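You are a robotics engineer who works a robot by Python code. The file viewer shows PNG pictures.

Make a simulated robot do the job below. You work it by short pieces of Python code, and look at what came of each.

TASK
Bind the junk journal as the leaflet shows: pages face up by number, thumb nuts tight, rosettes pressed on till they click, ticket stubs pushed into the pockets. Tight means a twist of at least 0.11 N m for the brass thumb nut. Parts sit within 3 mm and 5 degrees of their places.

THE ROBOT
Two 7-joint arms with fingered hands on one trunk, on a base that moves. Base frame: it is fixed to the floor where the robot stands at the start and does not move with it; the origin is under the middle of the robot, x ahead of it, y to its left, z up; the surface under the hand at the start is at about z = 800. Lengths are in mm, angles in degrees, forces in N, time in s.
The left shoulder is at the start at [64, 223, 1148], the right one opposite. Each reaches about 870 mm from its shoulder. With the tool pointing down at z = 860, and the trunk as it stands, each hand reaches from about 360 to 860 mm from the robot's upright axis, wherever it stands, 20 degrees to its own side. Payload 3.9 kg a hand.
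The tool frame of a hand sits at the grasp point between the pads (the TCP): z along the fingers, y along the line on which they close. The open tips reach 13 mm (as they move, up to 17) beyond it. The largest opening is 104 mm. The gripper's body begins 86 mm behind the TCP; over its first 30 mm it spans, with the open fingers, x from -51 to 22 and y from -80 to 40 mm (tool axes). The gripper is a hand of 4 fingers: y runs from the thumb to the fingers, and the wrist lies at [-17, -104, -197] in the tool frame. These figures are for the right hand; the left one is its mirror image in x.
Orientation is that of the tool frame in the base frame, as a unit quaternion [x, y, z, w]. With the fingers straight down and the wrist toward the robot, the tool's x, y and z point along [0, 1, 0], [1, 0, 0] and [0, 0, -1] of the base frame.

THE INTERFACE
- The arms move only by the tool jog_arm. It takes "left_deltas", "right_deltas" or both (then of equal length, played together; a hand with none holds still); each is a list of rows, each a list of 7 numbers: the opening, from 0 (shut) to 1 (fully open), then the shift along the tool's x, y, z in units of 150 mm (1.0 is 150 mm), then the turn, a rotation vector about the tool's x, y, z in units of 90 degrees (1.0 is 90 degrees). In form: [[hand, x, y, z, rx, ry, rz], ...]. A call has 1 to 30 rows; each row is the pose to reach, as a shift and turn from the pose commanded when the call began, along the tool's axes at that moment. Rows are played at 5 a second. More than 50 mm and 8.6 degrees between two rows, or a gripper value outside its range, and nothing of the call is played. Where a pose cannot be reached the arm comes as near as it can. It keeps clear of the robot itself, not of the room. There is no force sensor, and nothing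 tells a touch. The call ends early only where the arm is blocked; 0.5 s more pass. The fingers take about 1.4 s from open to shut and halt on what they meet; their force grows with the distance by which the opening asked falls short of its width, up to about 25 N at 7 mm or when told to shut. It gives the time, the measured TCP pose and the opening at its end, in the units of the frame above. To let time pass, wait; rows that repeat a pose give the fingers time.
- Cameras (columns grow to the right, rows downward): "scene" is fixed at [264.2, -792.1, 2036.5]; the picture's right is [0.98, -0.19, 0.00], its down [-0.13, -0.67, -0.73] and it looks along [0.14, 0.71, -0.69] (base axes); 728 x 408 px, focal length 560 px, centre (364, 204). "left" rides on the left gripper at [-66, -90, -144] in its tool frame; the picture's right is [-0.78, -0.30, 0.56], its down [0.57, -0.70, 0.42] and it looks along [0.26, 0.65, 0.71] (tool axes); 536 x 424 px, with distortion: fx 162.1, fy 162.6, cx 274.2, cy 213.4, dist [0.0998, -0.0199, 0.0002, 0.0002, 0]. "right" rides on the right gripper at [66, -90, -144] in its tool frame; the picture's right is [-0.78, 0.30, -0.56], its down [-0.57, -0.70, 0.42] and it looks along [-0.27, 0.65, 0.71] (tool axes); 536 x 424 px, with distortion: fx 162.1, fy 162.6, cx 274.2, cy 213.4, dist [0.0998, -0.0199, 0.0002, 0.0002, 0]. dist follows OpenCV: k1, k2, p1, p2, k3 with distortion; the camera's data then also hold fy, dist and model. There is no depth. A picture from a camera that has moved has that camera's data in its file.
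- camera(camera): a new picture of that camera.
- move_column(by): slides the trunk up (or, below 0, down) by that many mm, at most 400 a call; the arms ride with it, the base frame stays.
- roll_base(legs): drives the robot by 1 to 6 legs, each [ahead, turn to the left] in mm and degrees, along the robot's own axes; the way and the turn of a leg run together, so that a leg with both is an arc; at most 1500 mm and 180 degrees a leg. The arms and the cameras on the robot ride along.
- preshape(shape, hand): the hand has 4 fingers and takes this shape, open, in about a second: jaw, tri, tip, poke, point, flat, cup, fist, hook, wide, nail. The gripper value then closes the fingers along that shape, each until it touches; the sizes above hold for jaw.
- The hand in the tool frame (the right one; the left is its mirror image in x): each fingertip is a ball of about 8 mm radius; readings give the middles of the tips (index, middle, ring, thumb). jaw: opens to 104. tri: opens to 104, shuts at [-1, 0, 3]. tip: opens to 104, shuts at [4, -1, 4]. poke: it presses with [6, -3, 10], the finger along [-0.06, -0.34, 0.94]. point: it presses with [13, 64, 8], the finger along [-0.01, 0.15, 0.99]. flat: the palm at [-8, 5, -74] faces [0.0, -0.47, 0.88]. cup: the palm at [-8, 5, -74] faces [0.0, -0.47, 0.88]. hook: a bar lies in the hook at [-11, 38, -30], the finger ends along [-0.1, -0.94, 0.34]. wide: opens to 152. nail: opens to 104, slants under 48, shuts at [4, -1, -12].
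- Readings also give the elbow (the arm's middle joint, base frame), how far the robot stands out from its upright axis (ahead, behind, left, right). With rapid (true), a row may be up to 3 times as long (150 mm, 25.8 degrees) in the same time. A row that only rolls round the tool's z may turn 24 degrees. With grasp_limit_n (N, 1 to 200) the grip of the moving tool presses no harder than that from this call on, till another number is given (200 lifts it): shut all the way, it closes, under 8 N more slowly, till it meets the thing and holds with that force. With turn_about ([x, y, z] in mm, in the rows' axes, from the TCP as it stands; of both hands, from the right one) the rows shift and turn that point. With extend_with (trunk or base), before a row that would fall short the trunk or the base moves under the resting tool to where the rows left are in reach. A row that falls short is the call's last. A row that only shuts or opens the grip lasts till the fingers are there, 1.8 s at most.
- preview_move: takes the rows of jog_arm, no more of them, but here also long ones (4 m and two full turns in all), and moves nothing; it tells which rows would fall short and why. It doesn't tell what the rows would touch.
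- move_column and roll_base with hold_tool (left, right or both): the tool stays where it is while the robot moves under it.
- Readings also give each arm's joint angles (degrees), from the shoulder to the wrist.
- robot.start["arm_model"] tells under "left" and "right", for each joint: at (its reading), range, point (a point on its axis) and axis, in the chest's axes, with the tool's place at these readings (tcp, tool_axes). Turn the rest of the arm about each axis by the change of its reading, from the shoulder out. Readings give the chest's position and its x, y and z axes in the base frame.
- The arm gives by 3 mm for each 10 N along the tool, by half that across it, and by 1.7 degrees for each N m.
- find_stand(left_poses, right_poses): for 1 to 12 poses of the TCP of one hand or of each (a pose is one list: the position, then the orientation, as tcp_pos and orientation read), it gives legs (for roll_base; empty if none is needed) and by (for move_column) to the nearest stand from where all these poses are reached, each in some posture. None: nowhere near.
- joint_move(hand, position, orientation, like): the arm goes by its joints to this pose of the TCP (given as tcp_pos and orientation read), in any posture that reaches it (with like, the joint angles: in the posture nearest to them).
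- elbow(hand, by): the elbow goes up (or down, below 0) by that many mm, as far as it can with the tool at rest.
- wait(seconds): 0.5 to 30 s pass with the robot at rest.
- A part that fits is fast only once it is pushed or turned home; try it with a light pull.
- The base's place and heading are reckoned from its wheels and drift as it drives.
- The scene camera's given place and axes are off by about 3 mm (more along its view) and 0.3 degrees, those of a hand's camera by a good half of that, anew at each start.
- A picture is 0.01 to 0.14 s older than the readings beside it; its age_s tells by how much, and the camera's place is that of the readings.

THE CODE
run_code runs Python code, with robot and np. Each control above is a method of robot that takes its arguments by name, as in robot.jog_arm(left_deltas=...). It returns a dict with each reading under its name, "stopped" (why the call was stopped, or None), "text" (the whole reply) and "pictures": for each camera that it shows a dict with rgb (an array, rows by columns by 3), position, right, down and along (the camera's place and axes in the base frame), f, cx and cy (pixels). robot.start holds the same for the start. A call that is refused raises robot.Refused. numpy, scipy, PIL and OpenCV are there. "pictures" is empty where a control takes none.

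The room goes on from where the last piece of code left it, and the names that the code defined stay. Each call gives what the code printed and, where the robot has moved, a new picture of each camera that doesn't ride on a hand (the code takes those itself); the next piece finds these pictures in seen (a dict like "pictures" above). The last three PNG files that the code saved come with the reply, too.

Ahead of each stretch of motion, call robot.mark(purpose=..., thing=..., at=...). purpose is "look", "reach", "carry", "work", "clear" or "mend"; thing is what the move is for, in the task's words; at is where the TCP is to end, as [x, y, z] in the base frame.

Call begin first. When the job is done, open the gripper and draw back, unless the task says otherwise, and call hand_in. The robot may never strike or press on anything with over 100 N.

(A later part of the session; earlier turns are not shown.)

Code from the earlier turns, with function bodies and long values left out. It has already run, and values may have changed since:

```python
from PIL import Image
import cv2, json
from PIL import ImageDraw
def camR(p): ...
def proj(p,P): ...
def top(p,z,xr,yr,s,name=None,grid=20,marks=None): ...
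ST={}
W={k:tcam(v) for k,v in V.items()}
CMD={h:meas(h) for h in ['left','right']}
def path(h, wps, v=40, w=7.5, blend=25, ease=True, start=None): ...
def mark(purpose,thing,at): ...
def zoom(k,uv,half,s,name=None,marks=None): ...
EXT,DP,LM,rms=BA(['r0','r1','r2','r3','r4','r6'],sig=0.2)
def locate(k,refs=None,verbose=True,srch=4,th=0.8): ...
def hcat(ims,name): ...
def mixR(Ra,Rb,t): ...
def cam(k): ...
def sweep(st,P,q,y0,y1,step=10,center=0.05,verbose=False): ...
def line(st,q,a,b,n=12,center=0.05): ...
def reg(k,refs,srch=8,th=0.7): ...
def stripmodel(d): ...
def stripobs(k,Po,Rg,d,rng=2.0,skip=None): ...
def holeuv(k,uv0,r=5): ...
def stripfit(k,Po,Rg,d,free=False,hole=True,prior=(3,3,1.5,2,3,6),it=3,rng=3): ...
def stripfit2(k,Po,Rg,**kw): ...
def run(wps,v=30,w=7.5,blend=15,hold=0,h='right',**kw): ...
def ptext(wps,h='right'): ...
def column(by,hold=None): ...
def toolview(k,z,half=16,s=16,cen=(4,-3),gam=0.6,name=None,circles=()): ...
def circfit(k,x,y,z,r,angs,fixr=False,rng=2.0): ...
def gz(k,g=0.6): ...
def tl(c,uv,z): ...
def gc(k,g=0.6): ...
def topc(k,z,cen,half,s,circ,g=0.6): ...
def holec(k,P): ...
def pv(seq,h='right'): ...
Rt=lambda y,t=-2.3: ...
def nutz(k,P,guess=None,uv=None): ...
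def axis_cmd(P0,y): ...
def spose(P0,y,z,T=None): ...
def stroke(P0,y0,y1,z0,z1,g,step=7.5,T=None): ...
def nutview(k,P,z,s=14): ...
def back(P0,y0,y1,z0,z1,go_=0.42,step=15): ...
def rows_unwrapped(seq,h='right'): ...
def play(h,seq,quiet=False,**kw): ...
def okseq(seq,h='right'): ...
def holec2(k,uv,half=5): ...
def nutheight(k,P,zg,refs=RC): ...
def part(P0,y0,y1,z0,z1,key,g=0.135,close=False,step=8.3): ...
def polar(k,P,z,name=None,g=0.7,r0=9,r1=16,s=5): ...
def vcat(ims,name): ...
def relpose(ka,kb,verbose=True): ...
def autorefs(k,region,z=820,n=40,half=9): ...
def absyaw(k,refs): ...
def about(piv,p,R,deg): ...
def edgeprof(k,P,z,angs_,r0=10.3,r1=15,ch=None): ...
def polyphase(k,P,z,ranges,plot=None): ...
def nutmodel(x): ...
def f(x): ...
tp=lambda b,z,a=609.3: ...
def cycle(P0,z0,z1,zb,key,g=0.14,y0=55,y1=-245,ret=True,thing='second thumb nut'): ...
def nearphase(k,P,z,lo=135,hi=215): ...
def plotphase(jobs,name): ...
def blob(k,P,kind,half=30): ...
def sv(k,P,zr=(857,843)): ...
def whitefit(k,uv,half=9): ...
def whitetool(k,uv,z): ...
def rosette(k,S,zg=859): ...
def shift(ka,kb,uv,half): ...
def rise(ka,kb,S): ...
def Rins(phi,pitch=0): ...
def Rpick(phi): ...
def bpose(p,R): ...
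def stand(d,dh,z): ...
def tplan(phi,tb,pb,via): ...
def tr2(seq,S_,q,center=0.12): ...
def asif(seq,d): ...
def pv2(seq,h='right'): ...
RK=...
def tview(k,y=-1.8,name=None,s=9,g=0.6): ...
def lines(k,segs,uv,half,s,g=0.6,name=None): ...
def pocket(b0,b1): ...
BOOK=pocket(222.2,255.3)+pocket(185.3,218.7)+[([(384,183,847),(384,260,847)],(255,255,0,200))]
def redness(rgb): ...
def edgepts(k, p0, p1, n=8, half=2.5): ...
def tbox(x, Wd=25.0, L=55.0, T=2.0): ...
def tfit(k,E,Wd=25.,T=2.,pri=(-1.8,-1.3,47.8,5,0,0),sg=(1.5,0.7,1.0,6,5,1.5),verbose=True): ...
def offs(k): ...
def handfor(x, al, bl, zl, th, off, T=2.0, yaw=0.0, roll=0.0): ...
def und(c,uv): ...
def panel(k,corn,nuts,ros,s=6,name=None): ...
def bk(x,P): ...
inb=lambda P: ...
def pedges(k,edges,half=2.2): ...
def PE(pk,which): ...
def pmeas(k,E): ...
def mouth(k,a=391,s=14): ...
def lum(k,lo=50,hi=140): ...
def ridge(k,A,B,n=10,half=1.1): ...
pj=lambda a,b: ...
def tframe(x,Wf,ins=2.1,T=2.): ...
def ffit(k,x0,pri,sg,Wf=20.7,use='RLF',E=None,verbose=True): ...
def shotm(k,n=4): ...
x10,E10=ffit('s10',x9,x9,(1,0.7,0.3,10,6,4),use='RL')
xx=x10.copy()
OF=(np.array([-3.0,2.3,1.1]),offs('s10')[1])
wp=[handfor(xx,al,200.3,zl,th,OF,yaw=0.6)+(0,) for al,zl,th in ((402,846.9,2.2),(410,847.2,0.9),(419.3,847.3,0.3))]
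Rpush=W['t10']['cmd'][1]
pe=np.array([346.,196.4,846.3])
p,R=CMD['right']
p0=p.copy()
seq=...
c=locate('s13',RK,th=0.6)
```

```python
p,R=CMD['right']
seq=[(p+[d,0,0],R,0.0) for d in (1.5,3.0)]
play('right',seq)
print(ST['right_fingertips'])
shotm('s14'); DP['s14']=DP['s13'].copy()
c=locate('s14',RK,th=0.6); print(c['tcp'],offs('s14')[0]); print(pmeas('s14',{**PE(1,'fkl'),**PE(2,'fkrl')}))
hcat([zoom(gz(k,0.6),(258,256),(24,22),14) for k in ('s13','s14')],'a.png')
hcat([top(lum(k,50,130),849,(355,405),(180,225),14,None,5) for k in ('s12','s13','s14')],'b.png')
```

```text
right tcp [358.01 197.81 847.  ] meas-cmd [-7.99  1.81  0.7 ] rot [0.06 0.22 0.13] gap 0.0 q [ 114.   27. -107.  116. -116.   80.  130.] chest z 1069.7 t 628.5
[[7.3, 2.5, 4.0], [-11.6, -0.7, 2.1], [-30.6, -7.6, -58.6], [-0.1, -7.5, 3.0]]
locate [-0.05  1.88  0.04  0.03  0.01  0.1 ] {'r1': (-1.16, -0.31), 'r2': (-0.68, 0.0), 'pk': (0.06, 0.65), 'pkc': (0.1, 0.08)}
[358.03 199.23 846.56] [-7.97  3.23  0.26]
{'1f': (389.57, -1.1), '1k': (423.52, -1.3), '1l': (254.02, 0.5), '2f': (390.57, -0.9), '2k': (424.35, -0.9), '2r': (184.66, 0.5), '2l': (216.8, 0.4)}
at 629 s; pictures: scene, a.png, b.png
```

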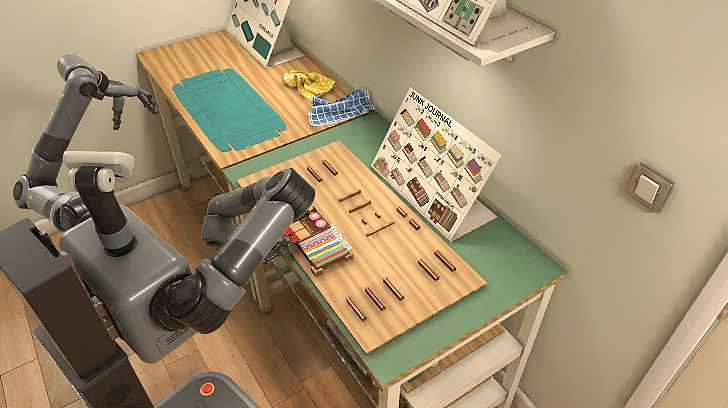

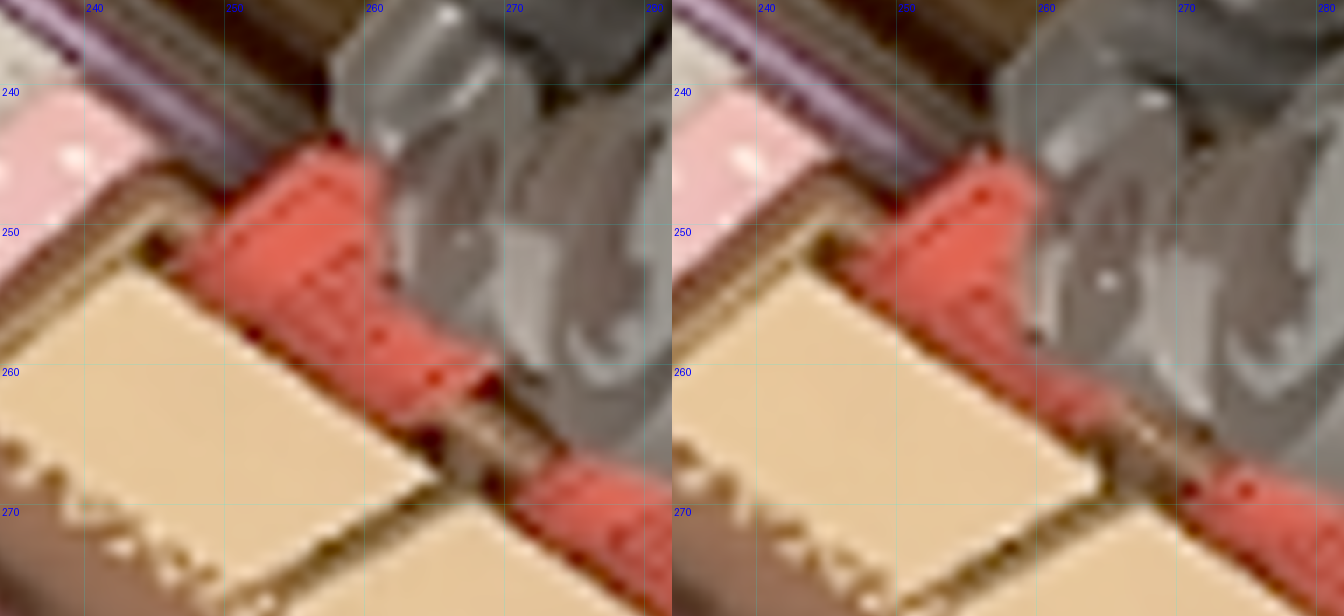

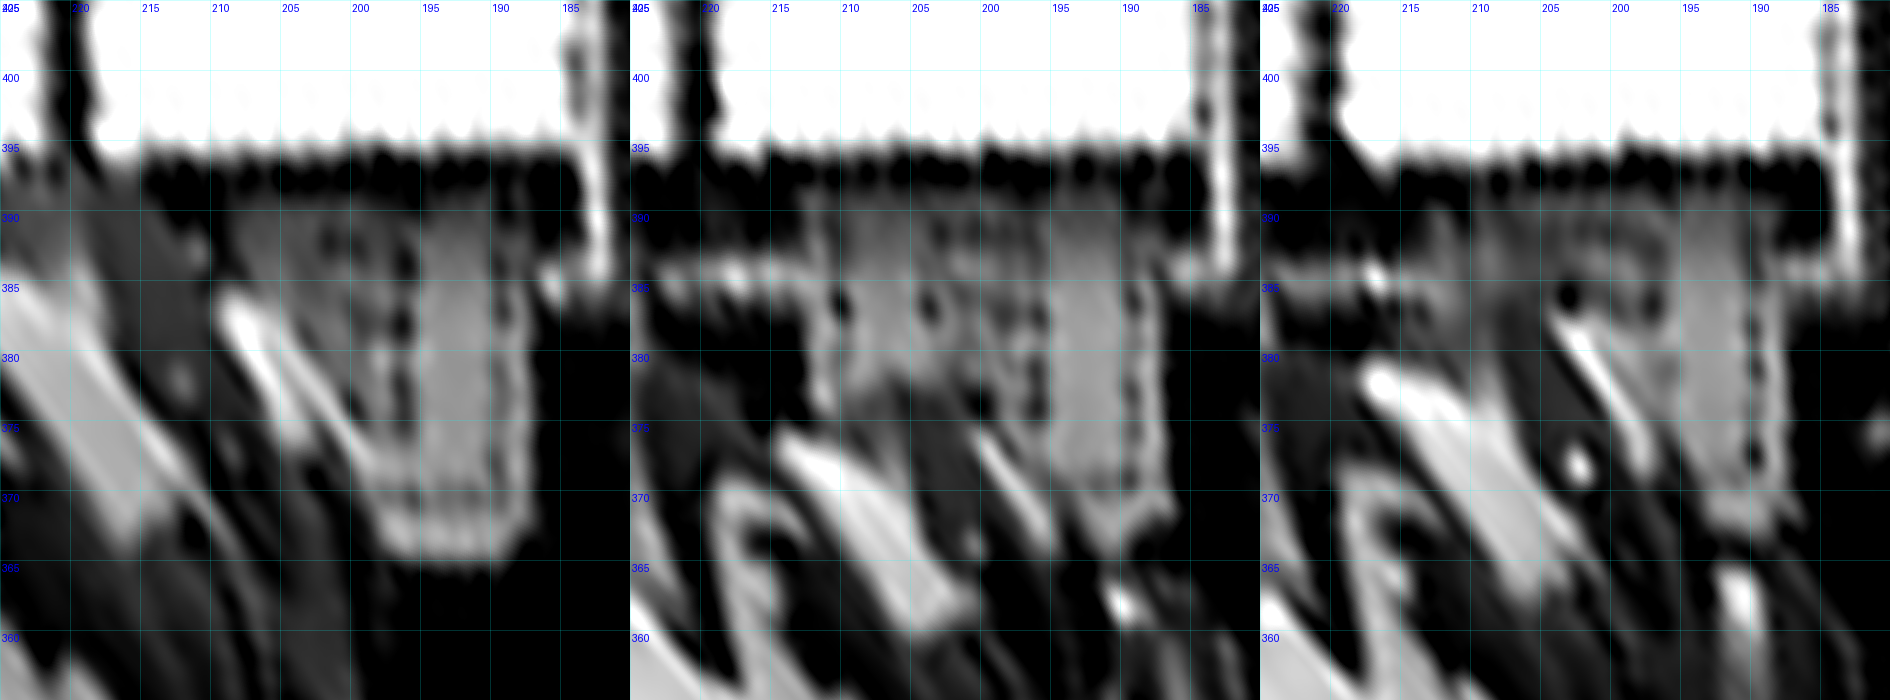

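```python
p,R=CMD['right']
mark('clear','ticket stub',[325,196,895])
seq=[(p+[-3,0,0],R,0.0),(p+[-5.5,0,0],R,0.1),(p+[-6.5,0,0],R,0.13),(p+[-9,0,0],R,0.14),(p+[-17,0,0],R,0.15)]
seq+=path('right',[(np.array([336,196,852.]),R,0.17),(np.array([328,196,895.]),Rins(0,12),0.3)],14,4,4,start=seq[-1])
assert okseq(seq); play('right',seq)
shotm('f1'); DP['f1']=DP['s12'].copy()
c=locate('f1',RK,th=0.6); print(c['tcp'],offs('f1')[0]); print(pmeas('f1',{**PE(1,'fkrl'),**PE(2,'fkrl')}))
zoom(gz('f1',0.7),(225,228),(100,80),6,'a.png')
top(lum('f1',50,130),849,(350,410),(180,258),14,'b.png',5)
```

```text
right tcp [326.08 197.17 896.7 ] meas-cmd [-1.92  1.17  1.7 ] rot [ 0.1  -0.02  0.24] gap 28.6 q [ 118.   34.  -99.  122. -108.   82.  129.] chest z 1070.7 t 631.4
locate [-0.01  1.36  0.28  0.03 -0.    0.1 ] {'r1': (-0.41, -0.18), 'r2': (-0.0, 0.01), 'pk': (0.22, 0.44), 'pkc': (2.22, 0.94)}
[325.39 198.66 896.42] [-2.61  2.66  1.42]
{'1f': (390.89, -1.2), '1k': (423.11, 0.4), '1r': (220.83, 0.5), '1l': (254.4, 2.1), '2f': (391.25, -0.7), '2k': (425.1, -1.1), '2r': (184.17, 0.1), '2l': (216.47, 0.3)}
at 631 s; pictures: scene, a.png, b.png
```

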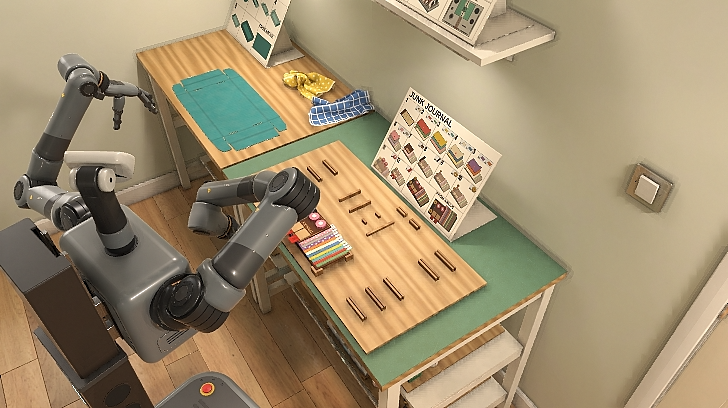

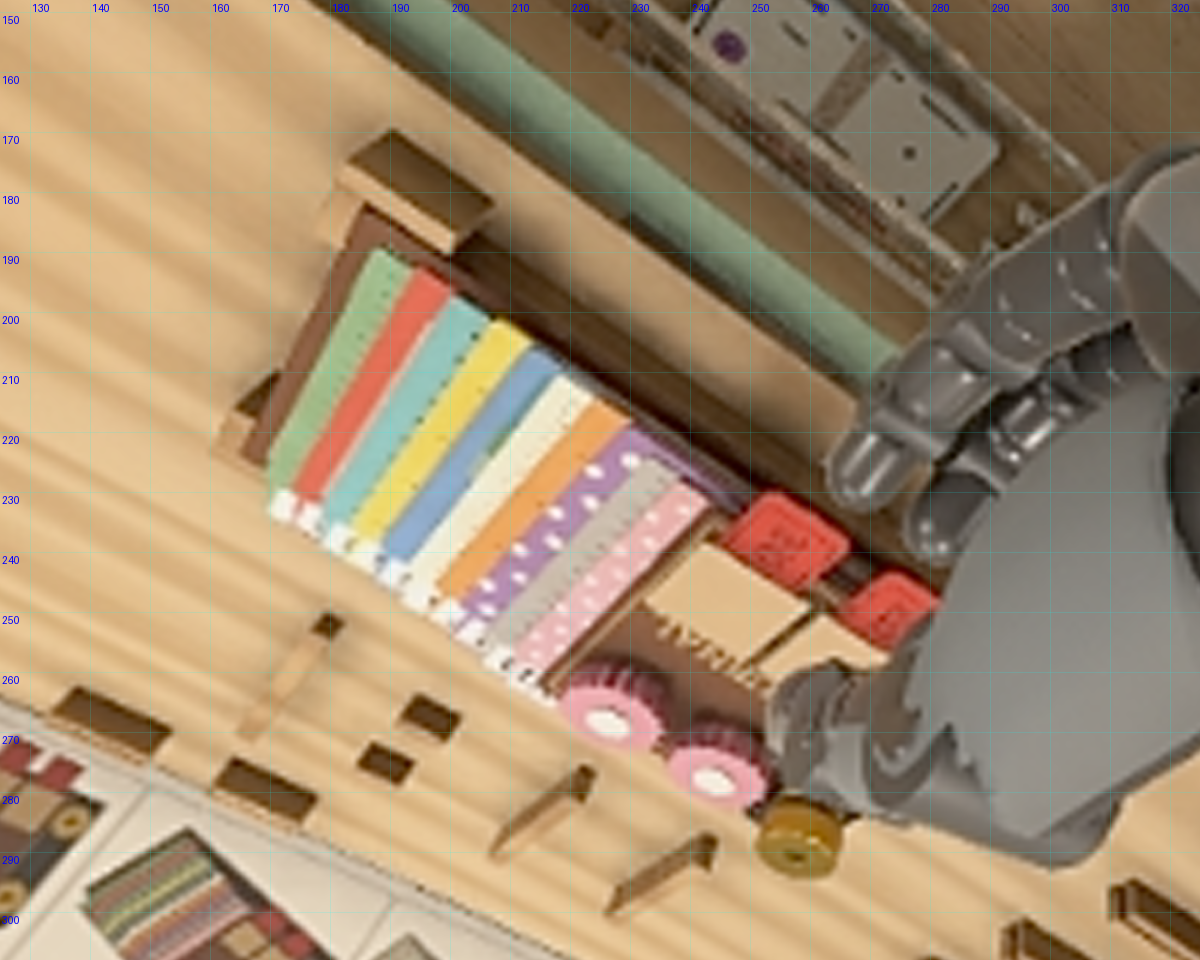

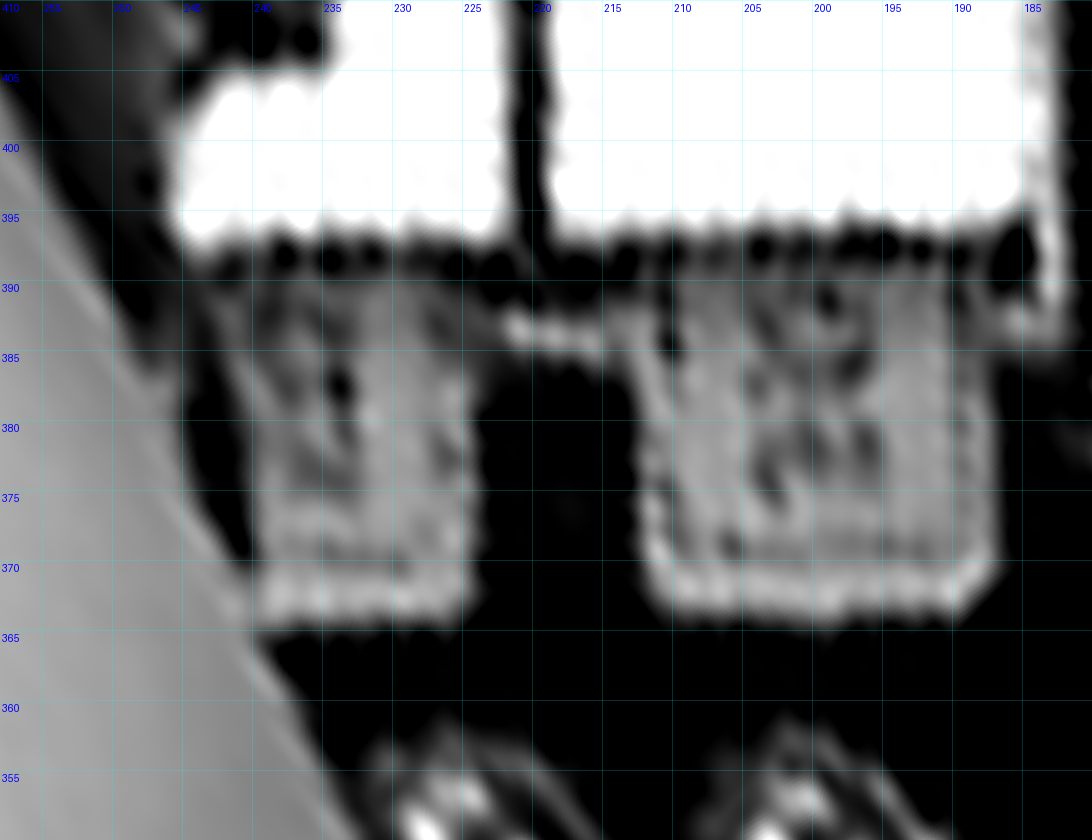

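```python
p,R=CMD['right']
pe=np.array([310,150,985.]); Re=Rins(0,25)
seq=path('right',[(pe,Re,1.0)],20,4,0); print(len(seq),pv2(seq))
assert okseq(seq)
mark('clear','junk journal',pe)
play('right',seq)
shotm('f2'); DP['f2']=DP['f1'].copy()
c=locate('f2',RK,th=0.6); print(c['tcp'])
zoom(gz('f2',0.7),(268,212),(268,212),2,'a.png')
top(gc('f2',0.7),849,(350,510),(60,300),5,'b.png',20)
print(ST['left_finger_gap'],ST['right_finger_gap'])
```

```text
7 every row is in reach
right tcp [305.87 150.78 985.  ] meas-cmd [-4.13  0.78  0.  ] rot [ 0.32 -0.18 -0.23] gap 91.6 q [121.  58. -89. 129. -86.  82. 108.] chest z 1070.3 t 633.3
locate [-0.2   1.21  0.38  0.05 -0.    0.12] {'r1': (-0.3, -0.11), 'r2': (0.06, 0.05), 'pk': (0.23, 0.42)}
[306.04 152.25 985.52]
103.7 91.6
at 633 s; pictures: scene, a.png, b.png
```

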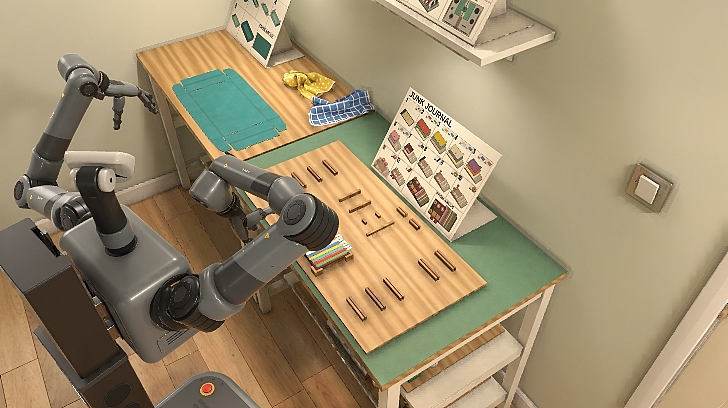

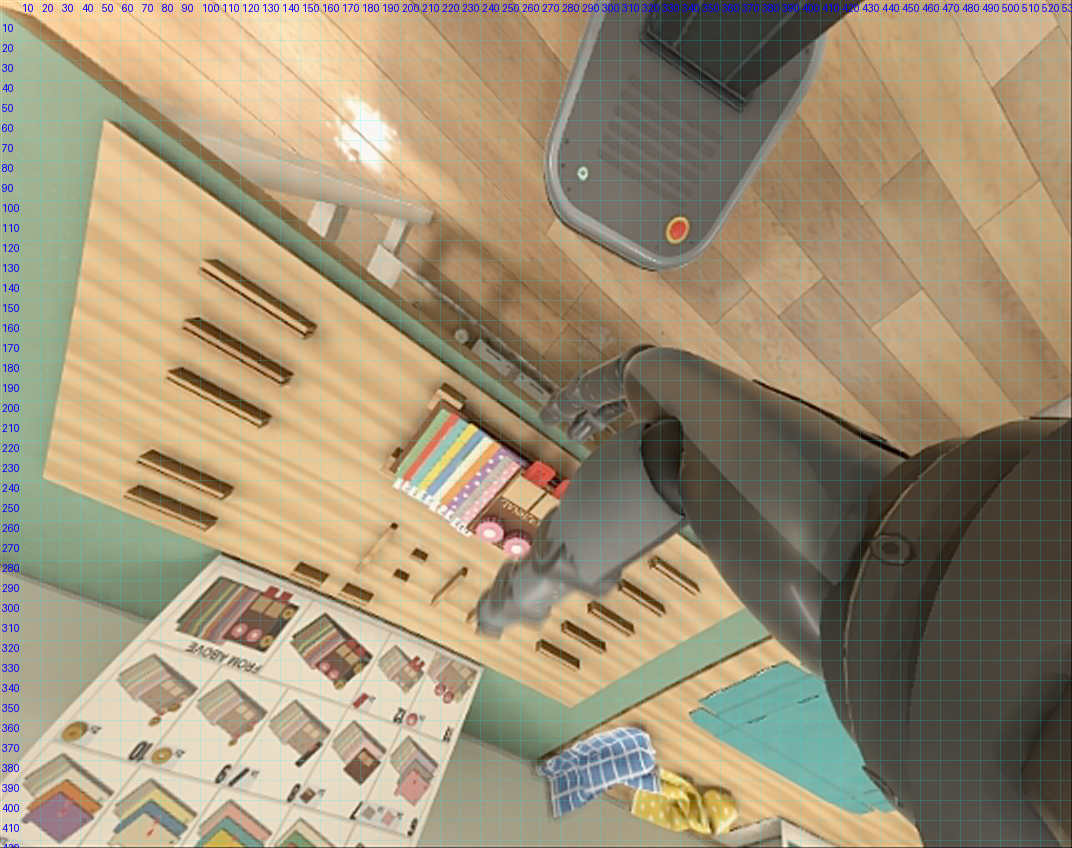

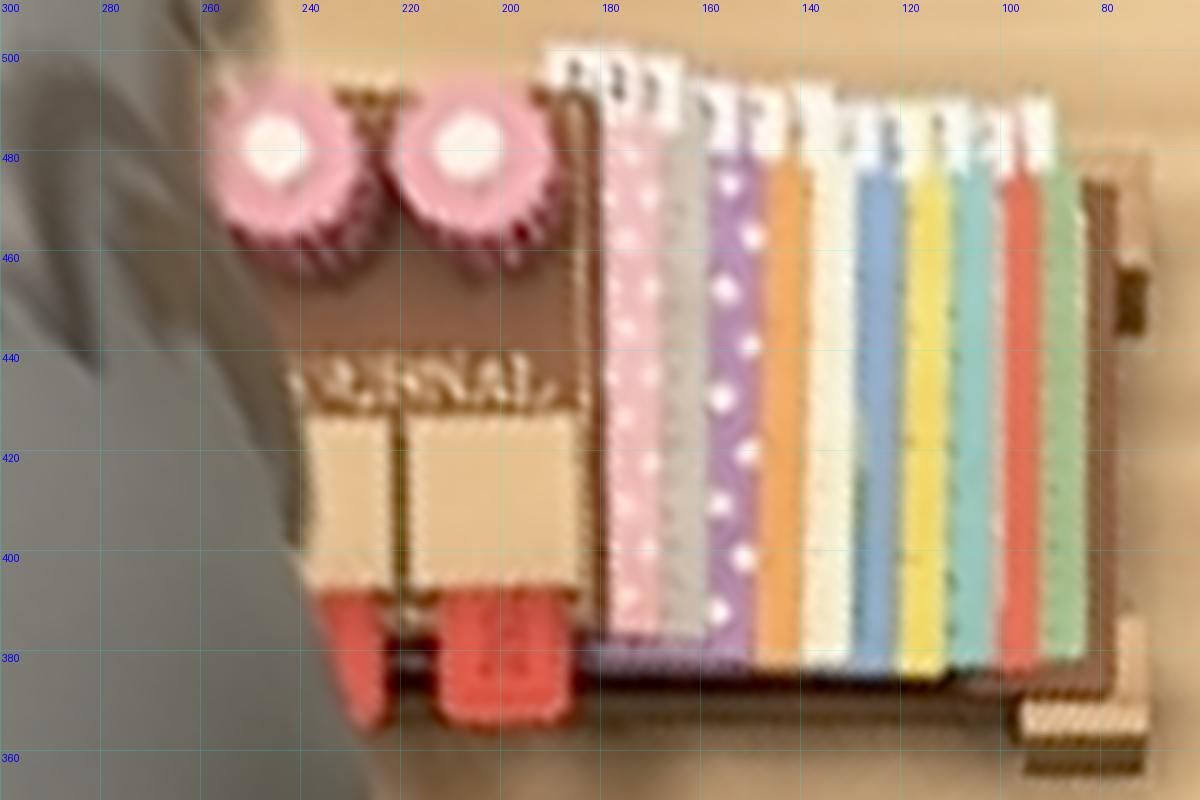

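```python
def panel2(k,corn,nuts,ros,s=5,name=None):
    c=W[k]; N=np.array([und(c,u) for u in corn])
    H=cv2.getPerspectiveTransform(N.astype(np.float32),np.float32([[1,1],[0,1],[0,0],[1,0]]))
    ap=lambda H,P:(lambda q:q[...,:2]/q[...,2:])(np.concatenate([P,np.ones(P.shape[:-1]+(1,))],-1)@H.T)
    n=ap(H,np.array([und(c,u) for u in nuts])); r=ap(H,np.array([und(c,u) for u in ros]))
    sa=66/(n[0,0]-n[1,0]); a0=405.8-sa*n[1,0]; sb=(272.7-201.2)/(n[:,1].mean()-r[1,1]); b0=272.7-sb*n[:,1].mean()
    print('book a',a0,a0+sa,'b',b0,b0+sb)
    A,Bq=np.meshgrid(np.arange(520,350,-1/s),np.arange(300,60,-1/s),indexing='ij')
    P=ap(np.linalg.inv(H),np.stack([(A-a0)/sa,(Bq-b0)/sb],-1))
    X=c['position']+np.concatenate([P,np.ones(P.shape[:-1]+(1,))],-1)@camR(c)
    uv=proj(c,X).astype(np.float32); im=cv2.remap(np.clip(255*(c['rgb']/255.)**0.7,0,255).astype(np.uint8),uv[...,0],uv[...,1],cv2.INTER_CUBIC)
    I=Image.fromarray(im); d=ImageDraw.Draw(I,'RGBA')
    for a in range(360,520,10): d.line([(0,(520-a)*s),(I.width,(520-a)*s)],fill=(0,255,255,60)); d.text((2,(520-a)*s),str(a),fill=(0,0,255,255))
    for b in range(70,300,10): d.line([((300-b)*s,0),((300-b)*s,I.height)],fill=(0,255,255,60)); d.text(((300-b)*s,2),str(b),fill=(0,0,255,255))
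    if name: I.save(name)
    return im
panel2('r4',[(176.8,152.6),(171.2,183.4),(227.2,207.6),(236.6,179.4)],[(179.6,161.0),(176.2,179.5)],[(189.3,166.1),(199.9,170.7)],5,'a.png')
top(gc('s9',0.7),839,(360,520),(60,200),7,'b.png',10)
top(gc('f2',0.7),839,(360,520),(60,200),7,'c.png',10)
print([k for k in W if k.startswith('u')])
```

```text
book a 384.6850936571755 494.0136414559896 b 75.29743645577508 286.59517152197066
['u1', 'u2', 'u3', 'u4', 'u5', 'u6', 'u7', 'u8', 'u9', 'u10']
at 633 s; pictures: a.png, b.png, c.png
```

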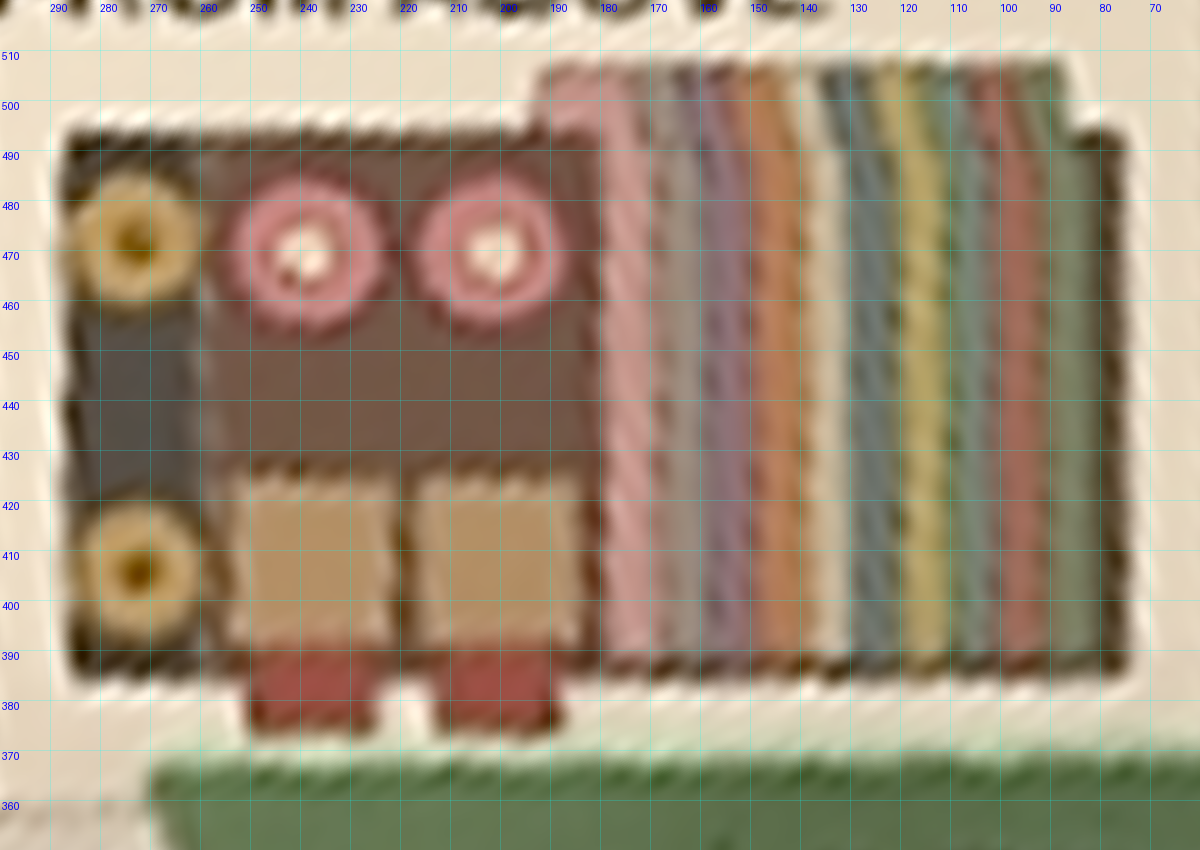

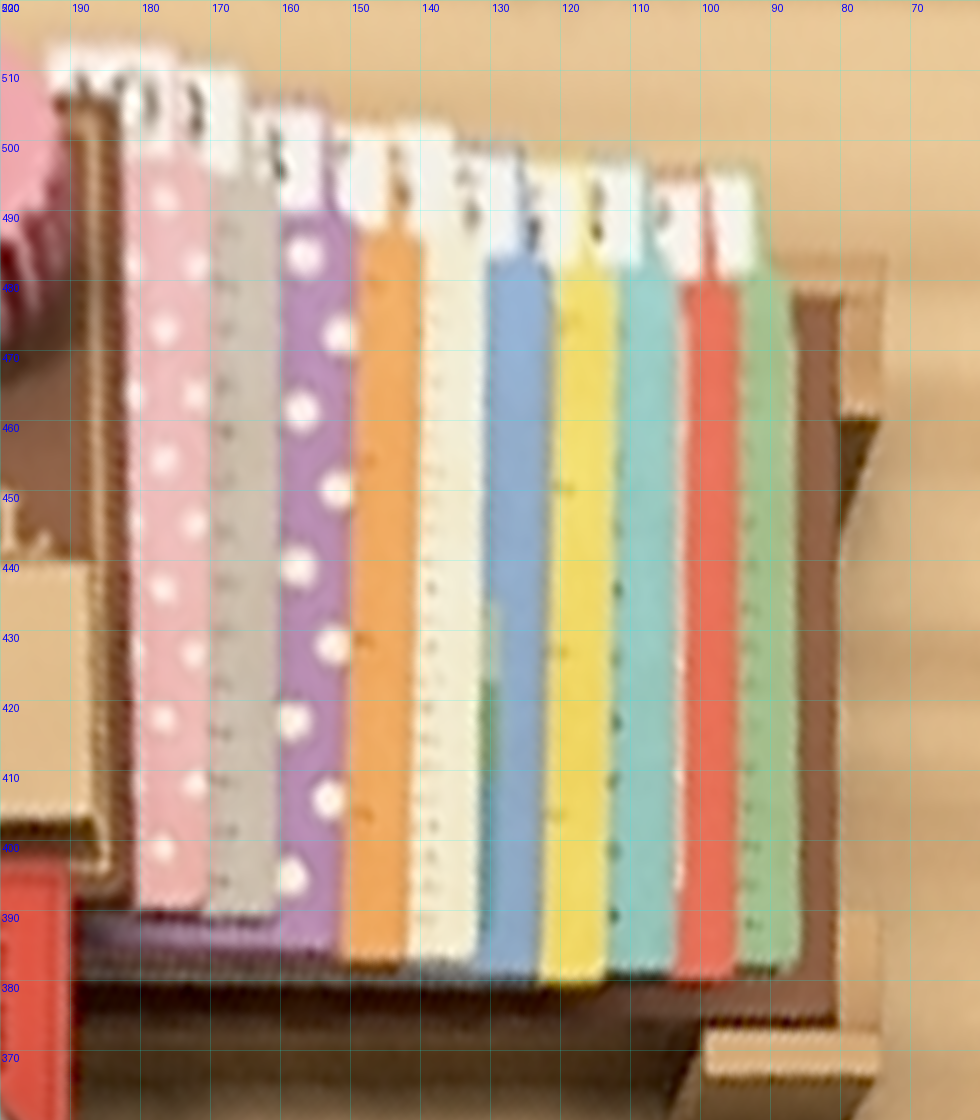

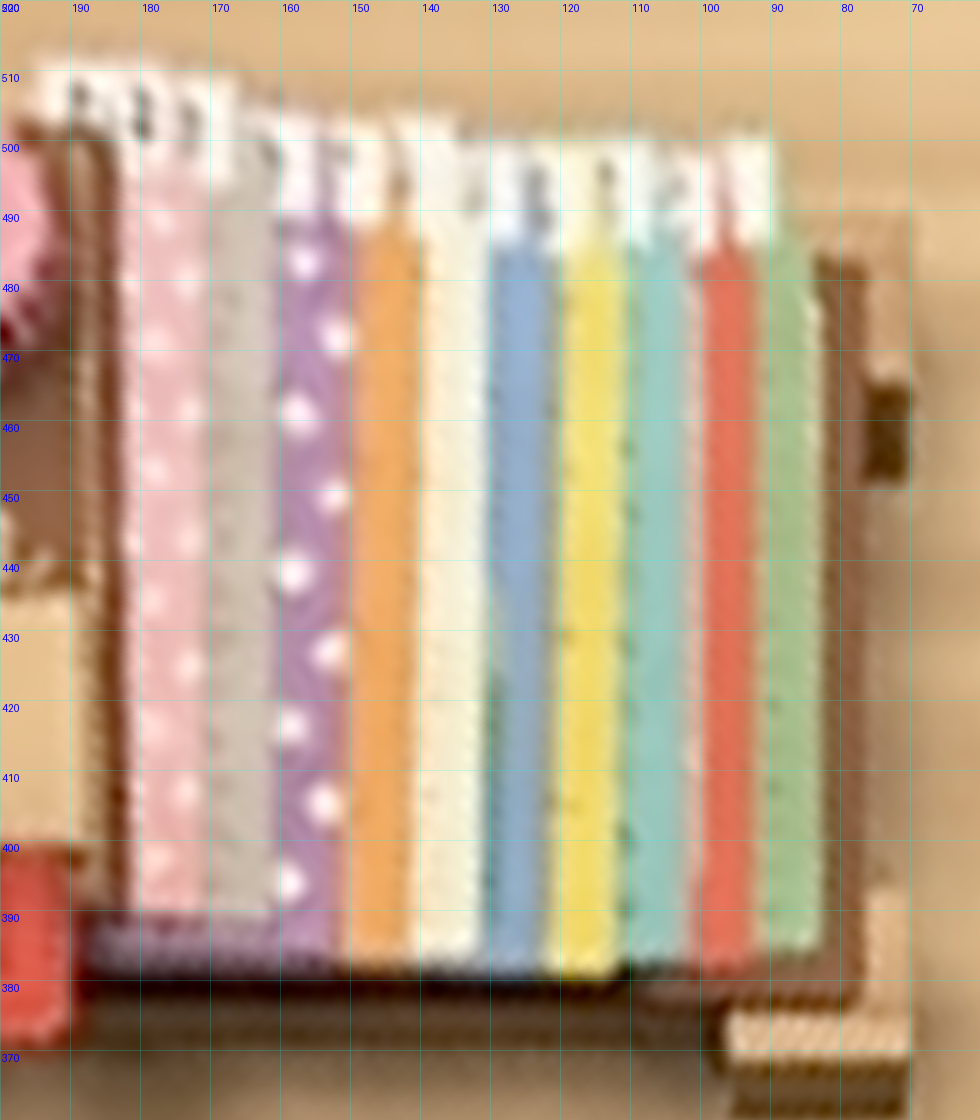

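```python
for k in ['u%d'%i for i in range(1,11)]+['t0','s9','f2']: print(k,cam(k)['position'].round(0))
top(gc('u10',0.7),839,(370,520),(60,300),5,'a.png',10)
vcat([top(gc(k,0.7),839,(372,402),(70,300),6,None,5) for k in ('u4','u8','u9','u10')],'b.png')
```

```text
u1 [479. 129. 982.]
u2 [480. 130. 964.]
u3 [479. 129. 979.]
u4 [ 376.  267. 1012.]
u5 [ 376.  267. 1000.]
u6 [ 372.  259. 1015.]
u7 [ 371.  258. 1009.]
u8 [375. 267. 999.]
u9 [ 376.  268. 1001.]
u10 [ 376.  267. 1024.]
t0 [ 221.  229. 1024.]
s9 [248. 149. 999.]
f2 [ 213.   87. 1126.]
at 633 s; pictures: a.png, b.png
```

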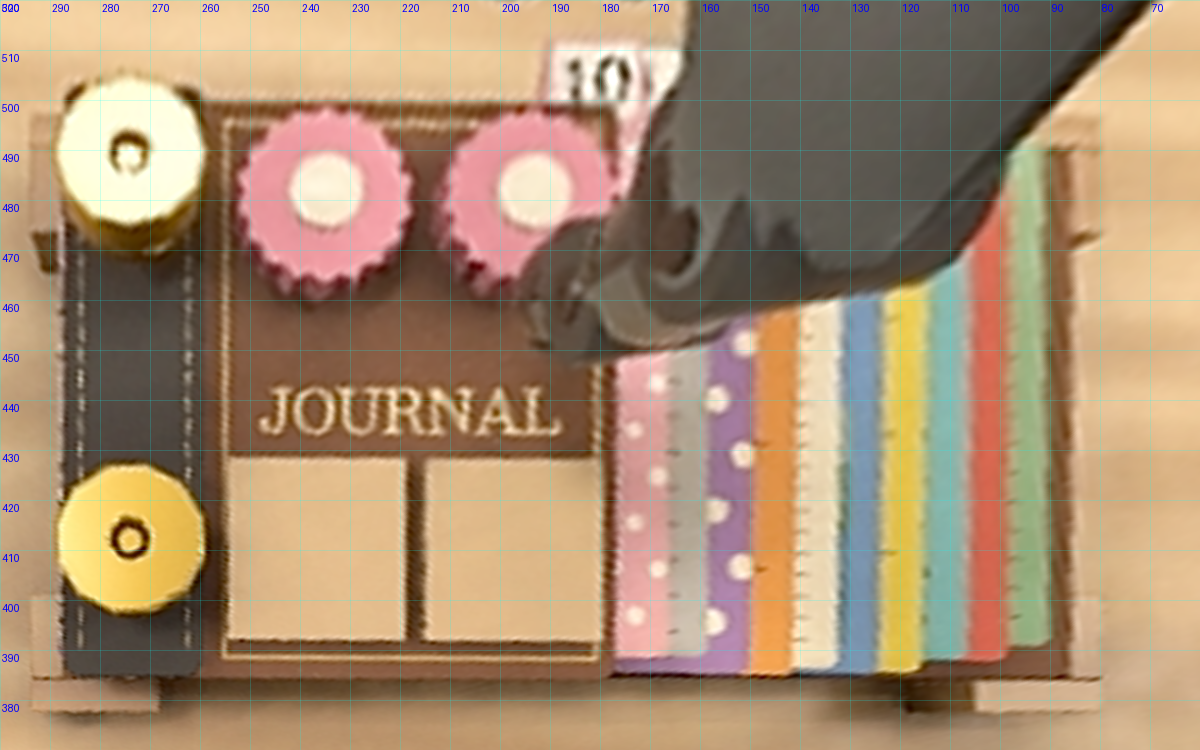

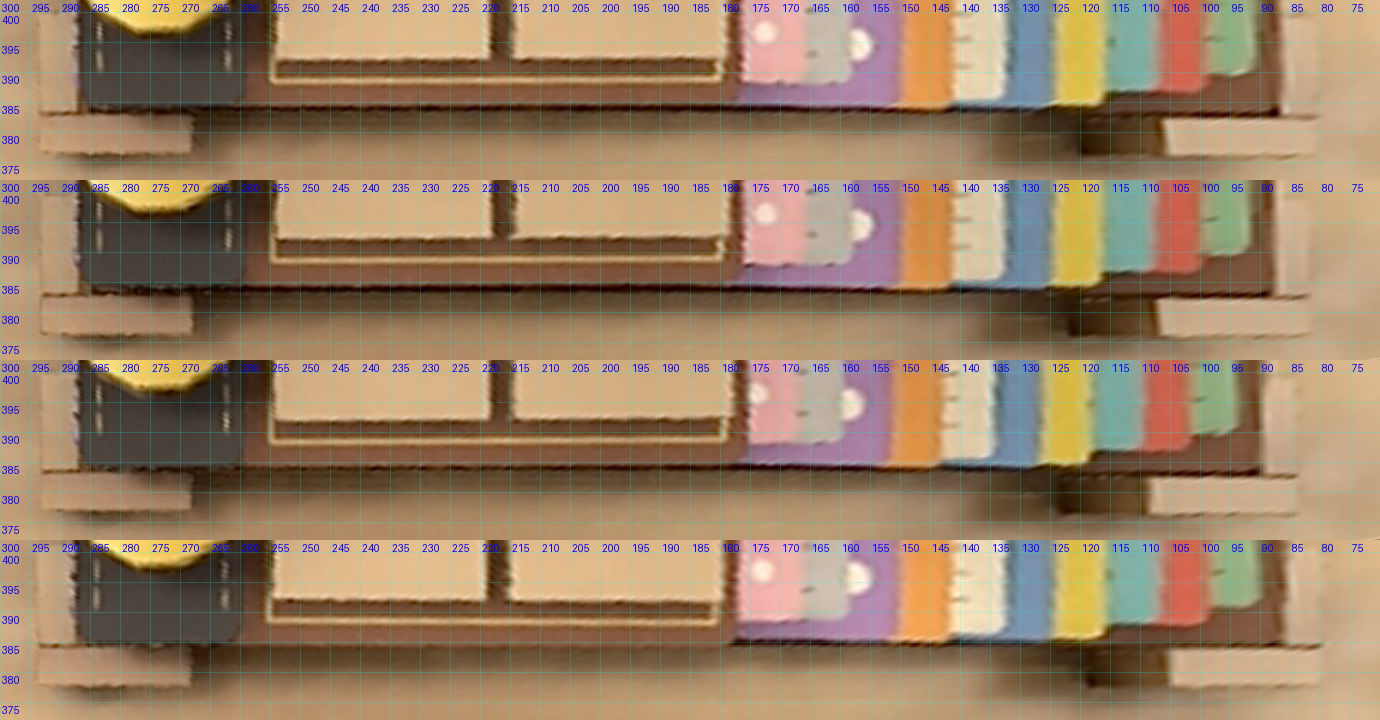

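Request:
hand_in()

```text
Handed in.
```

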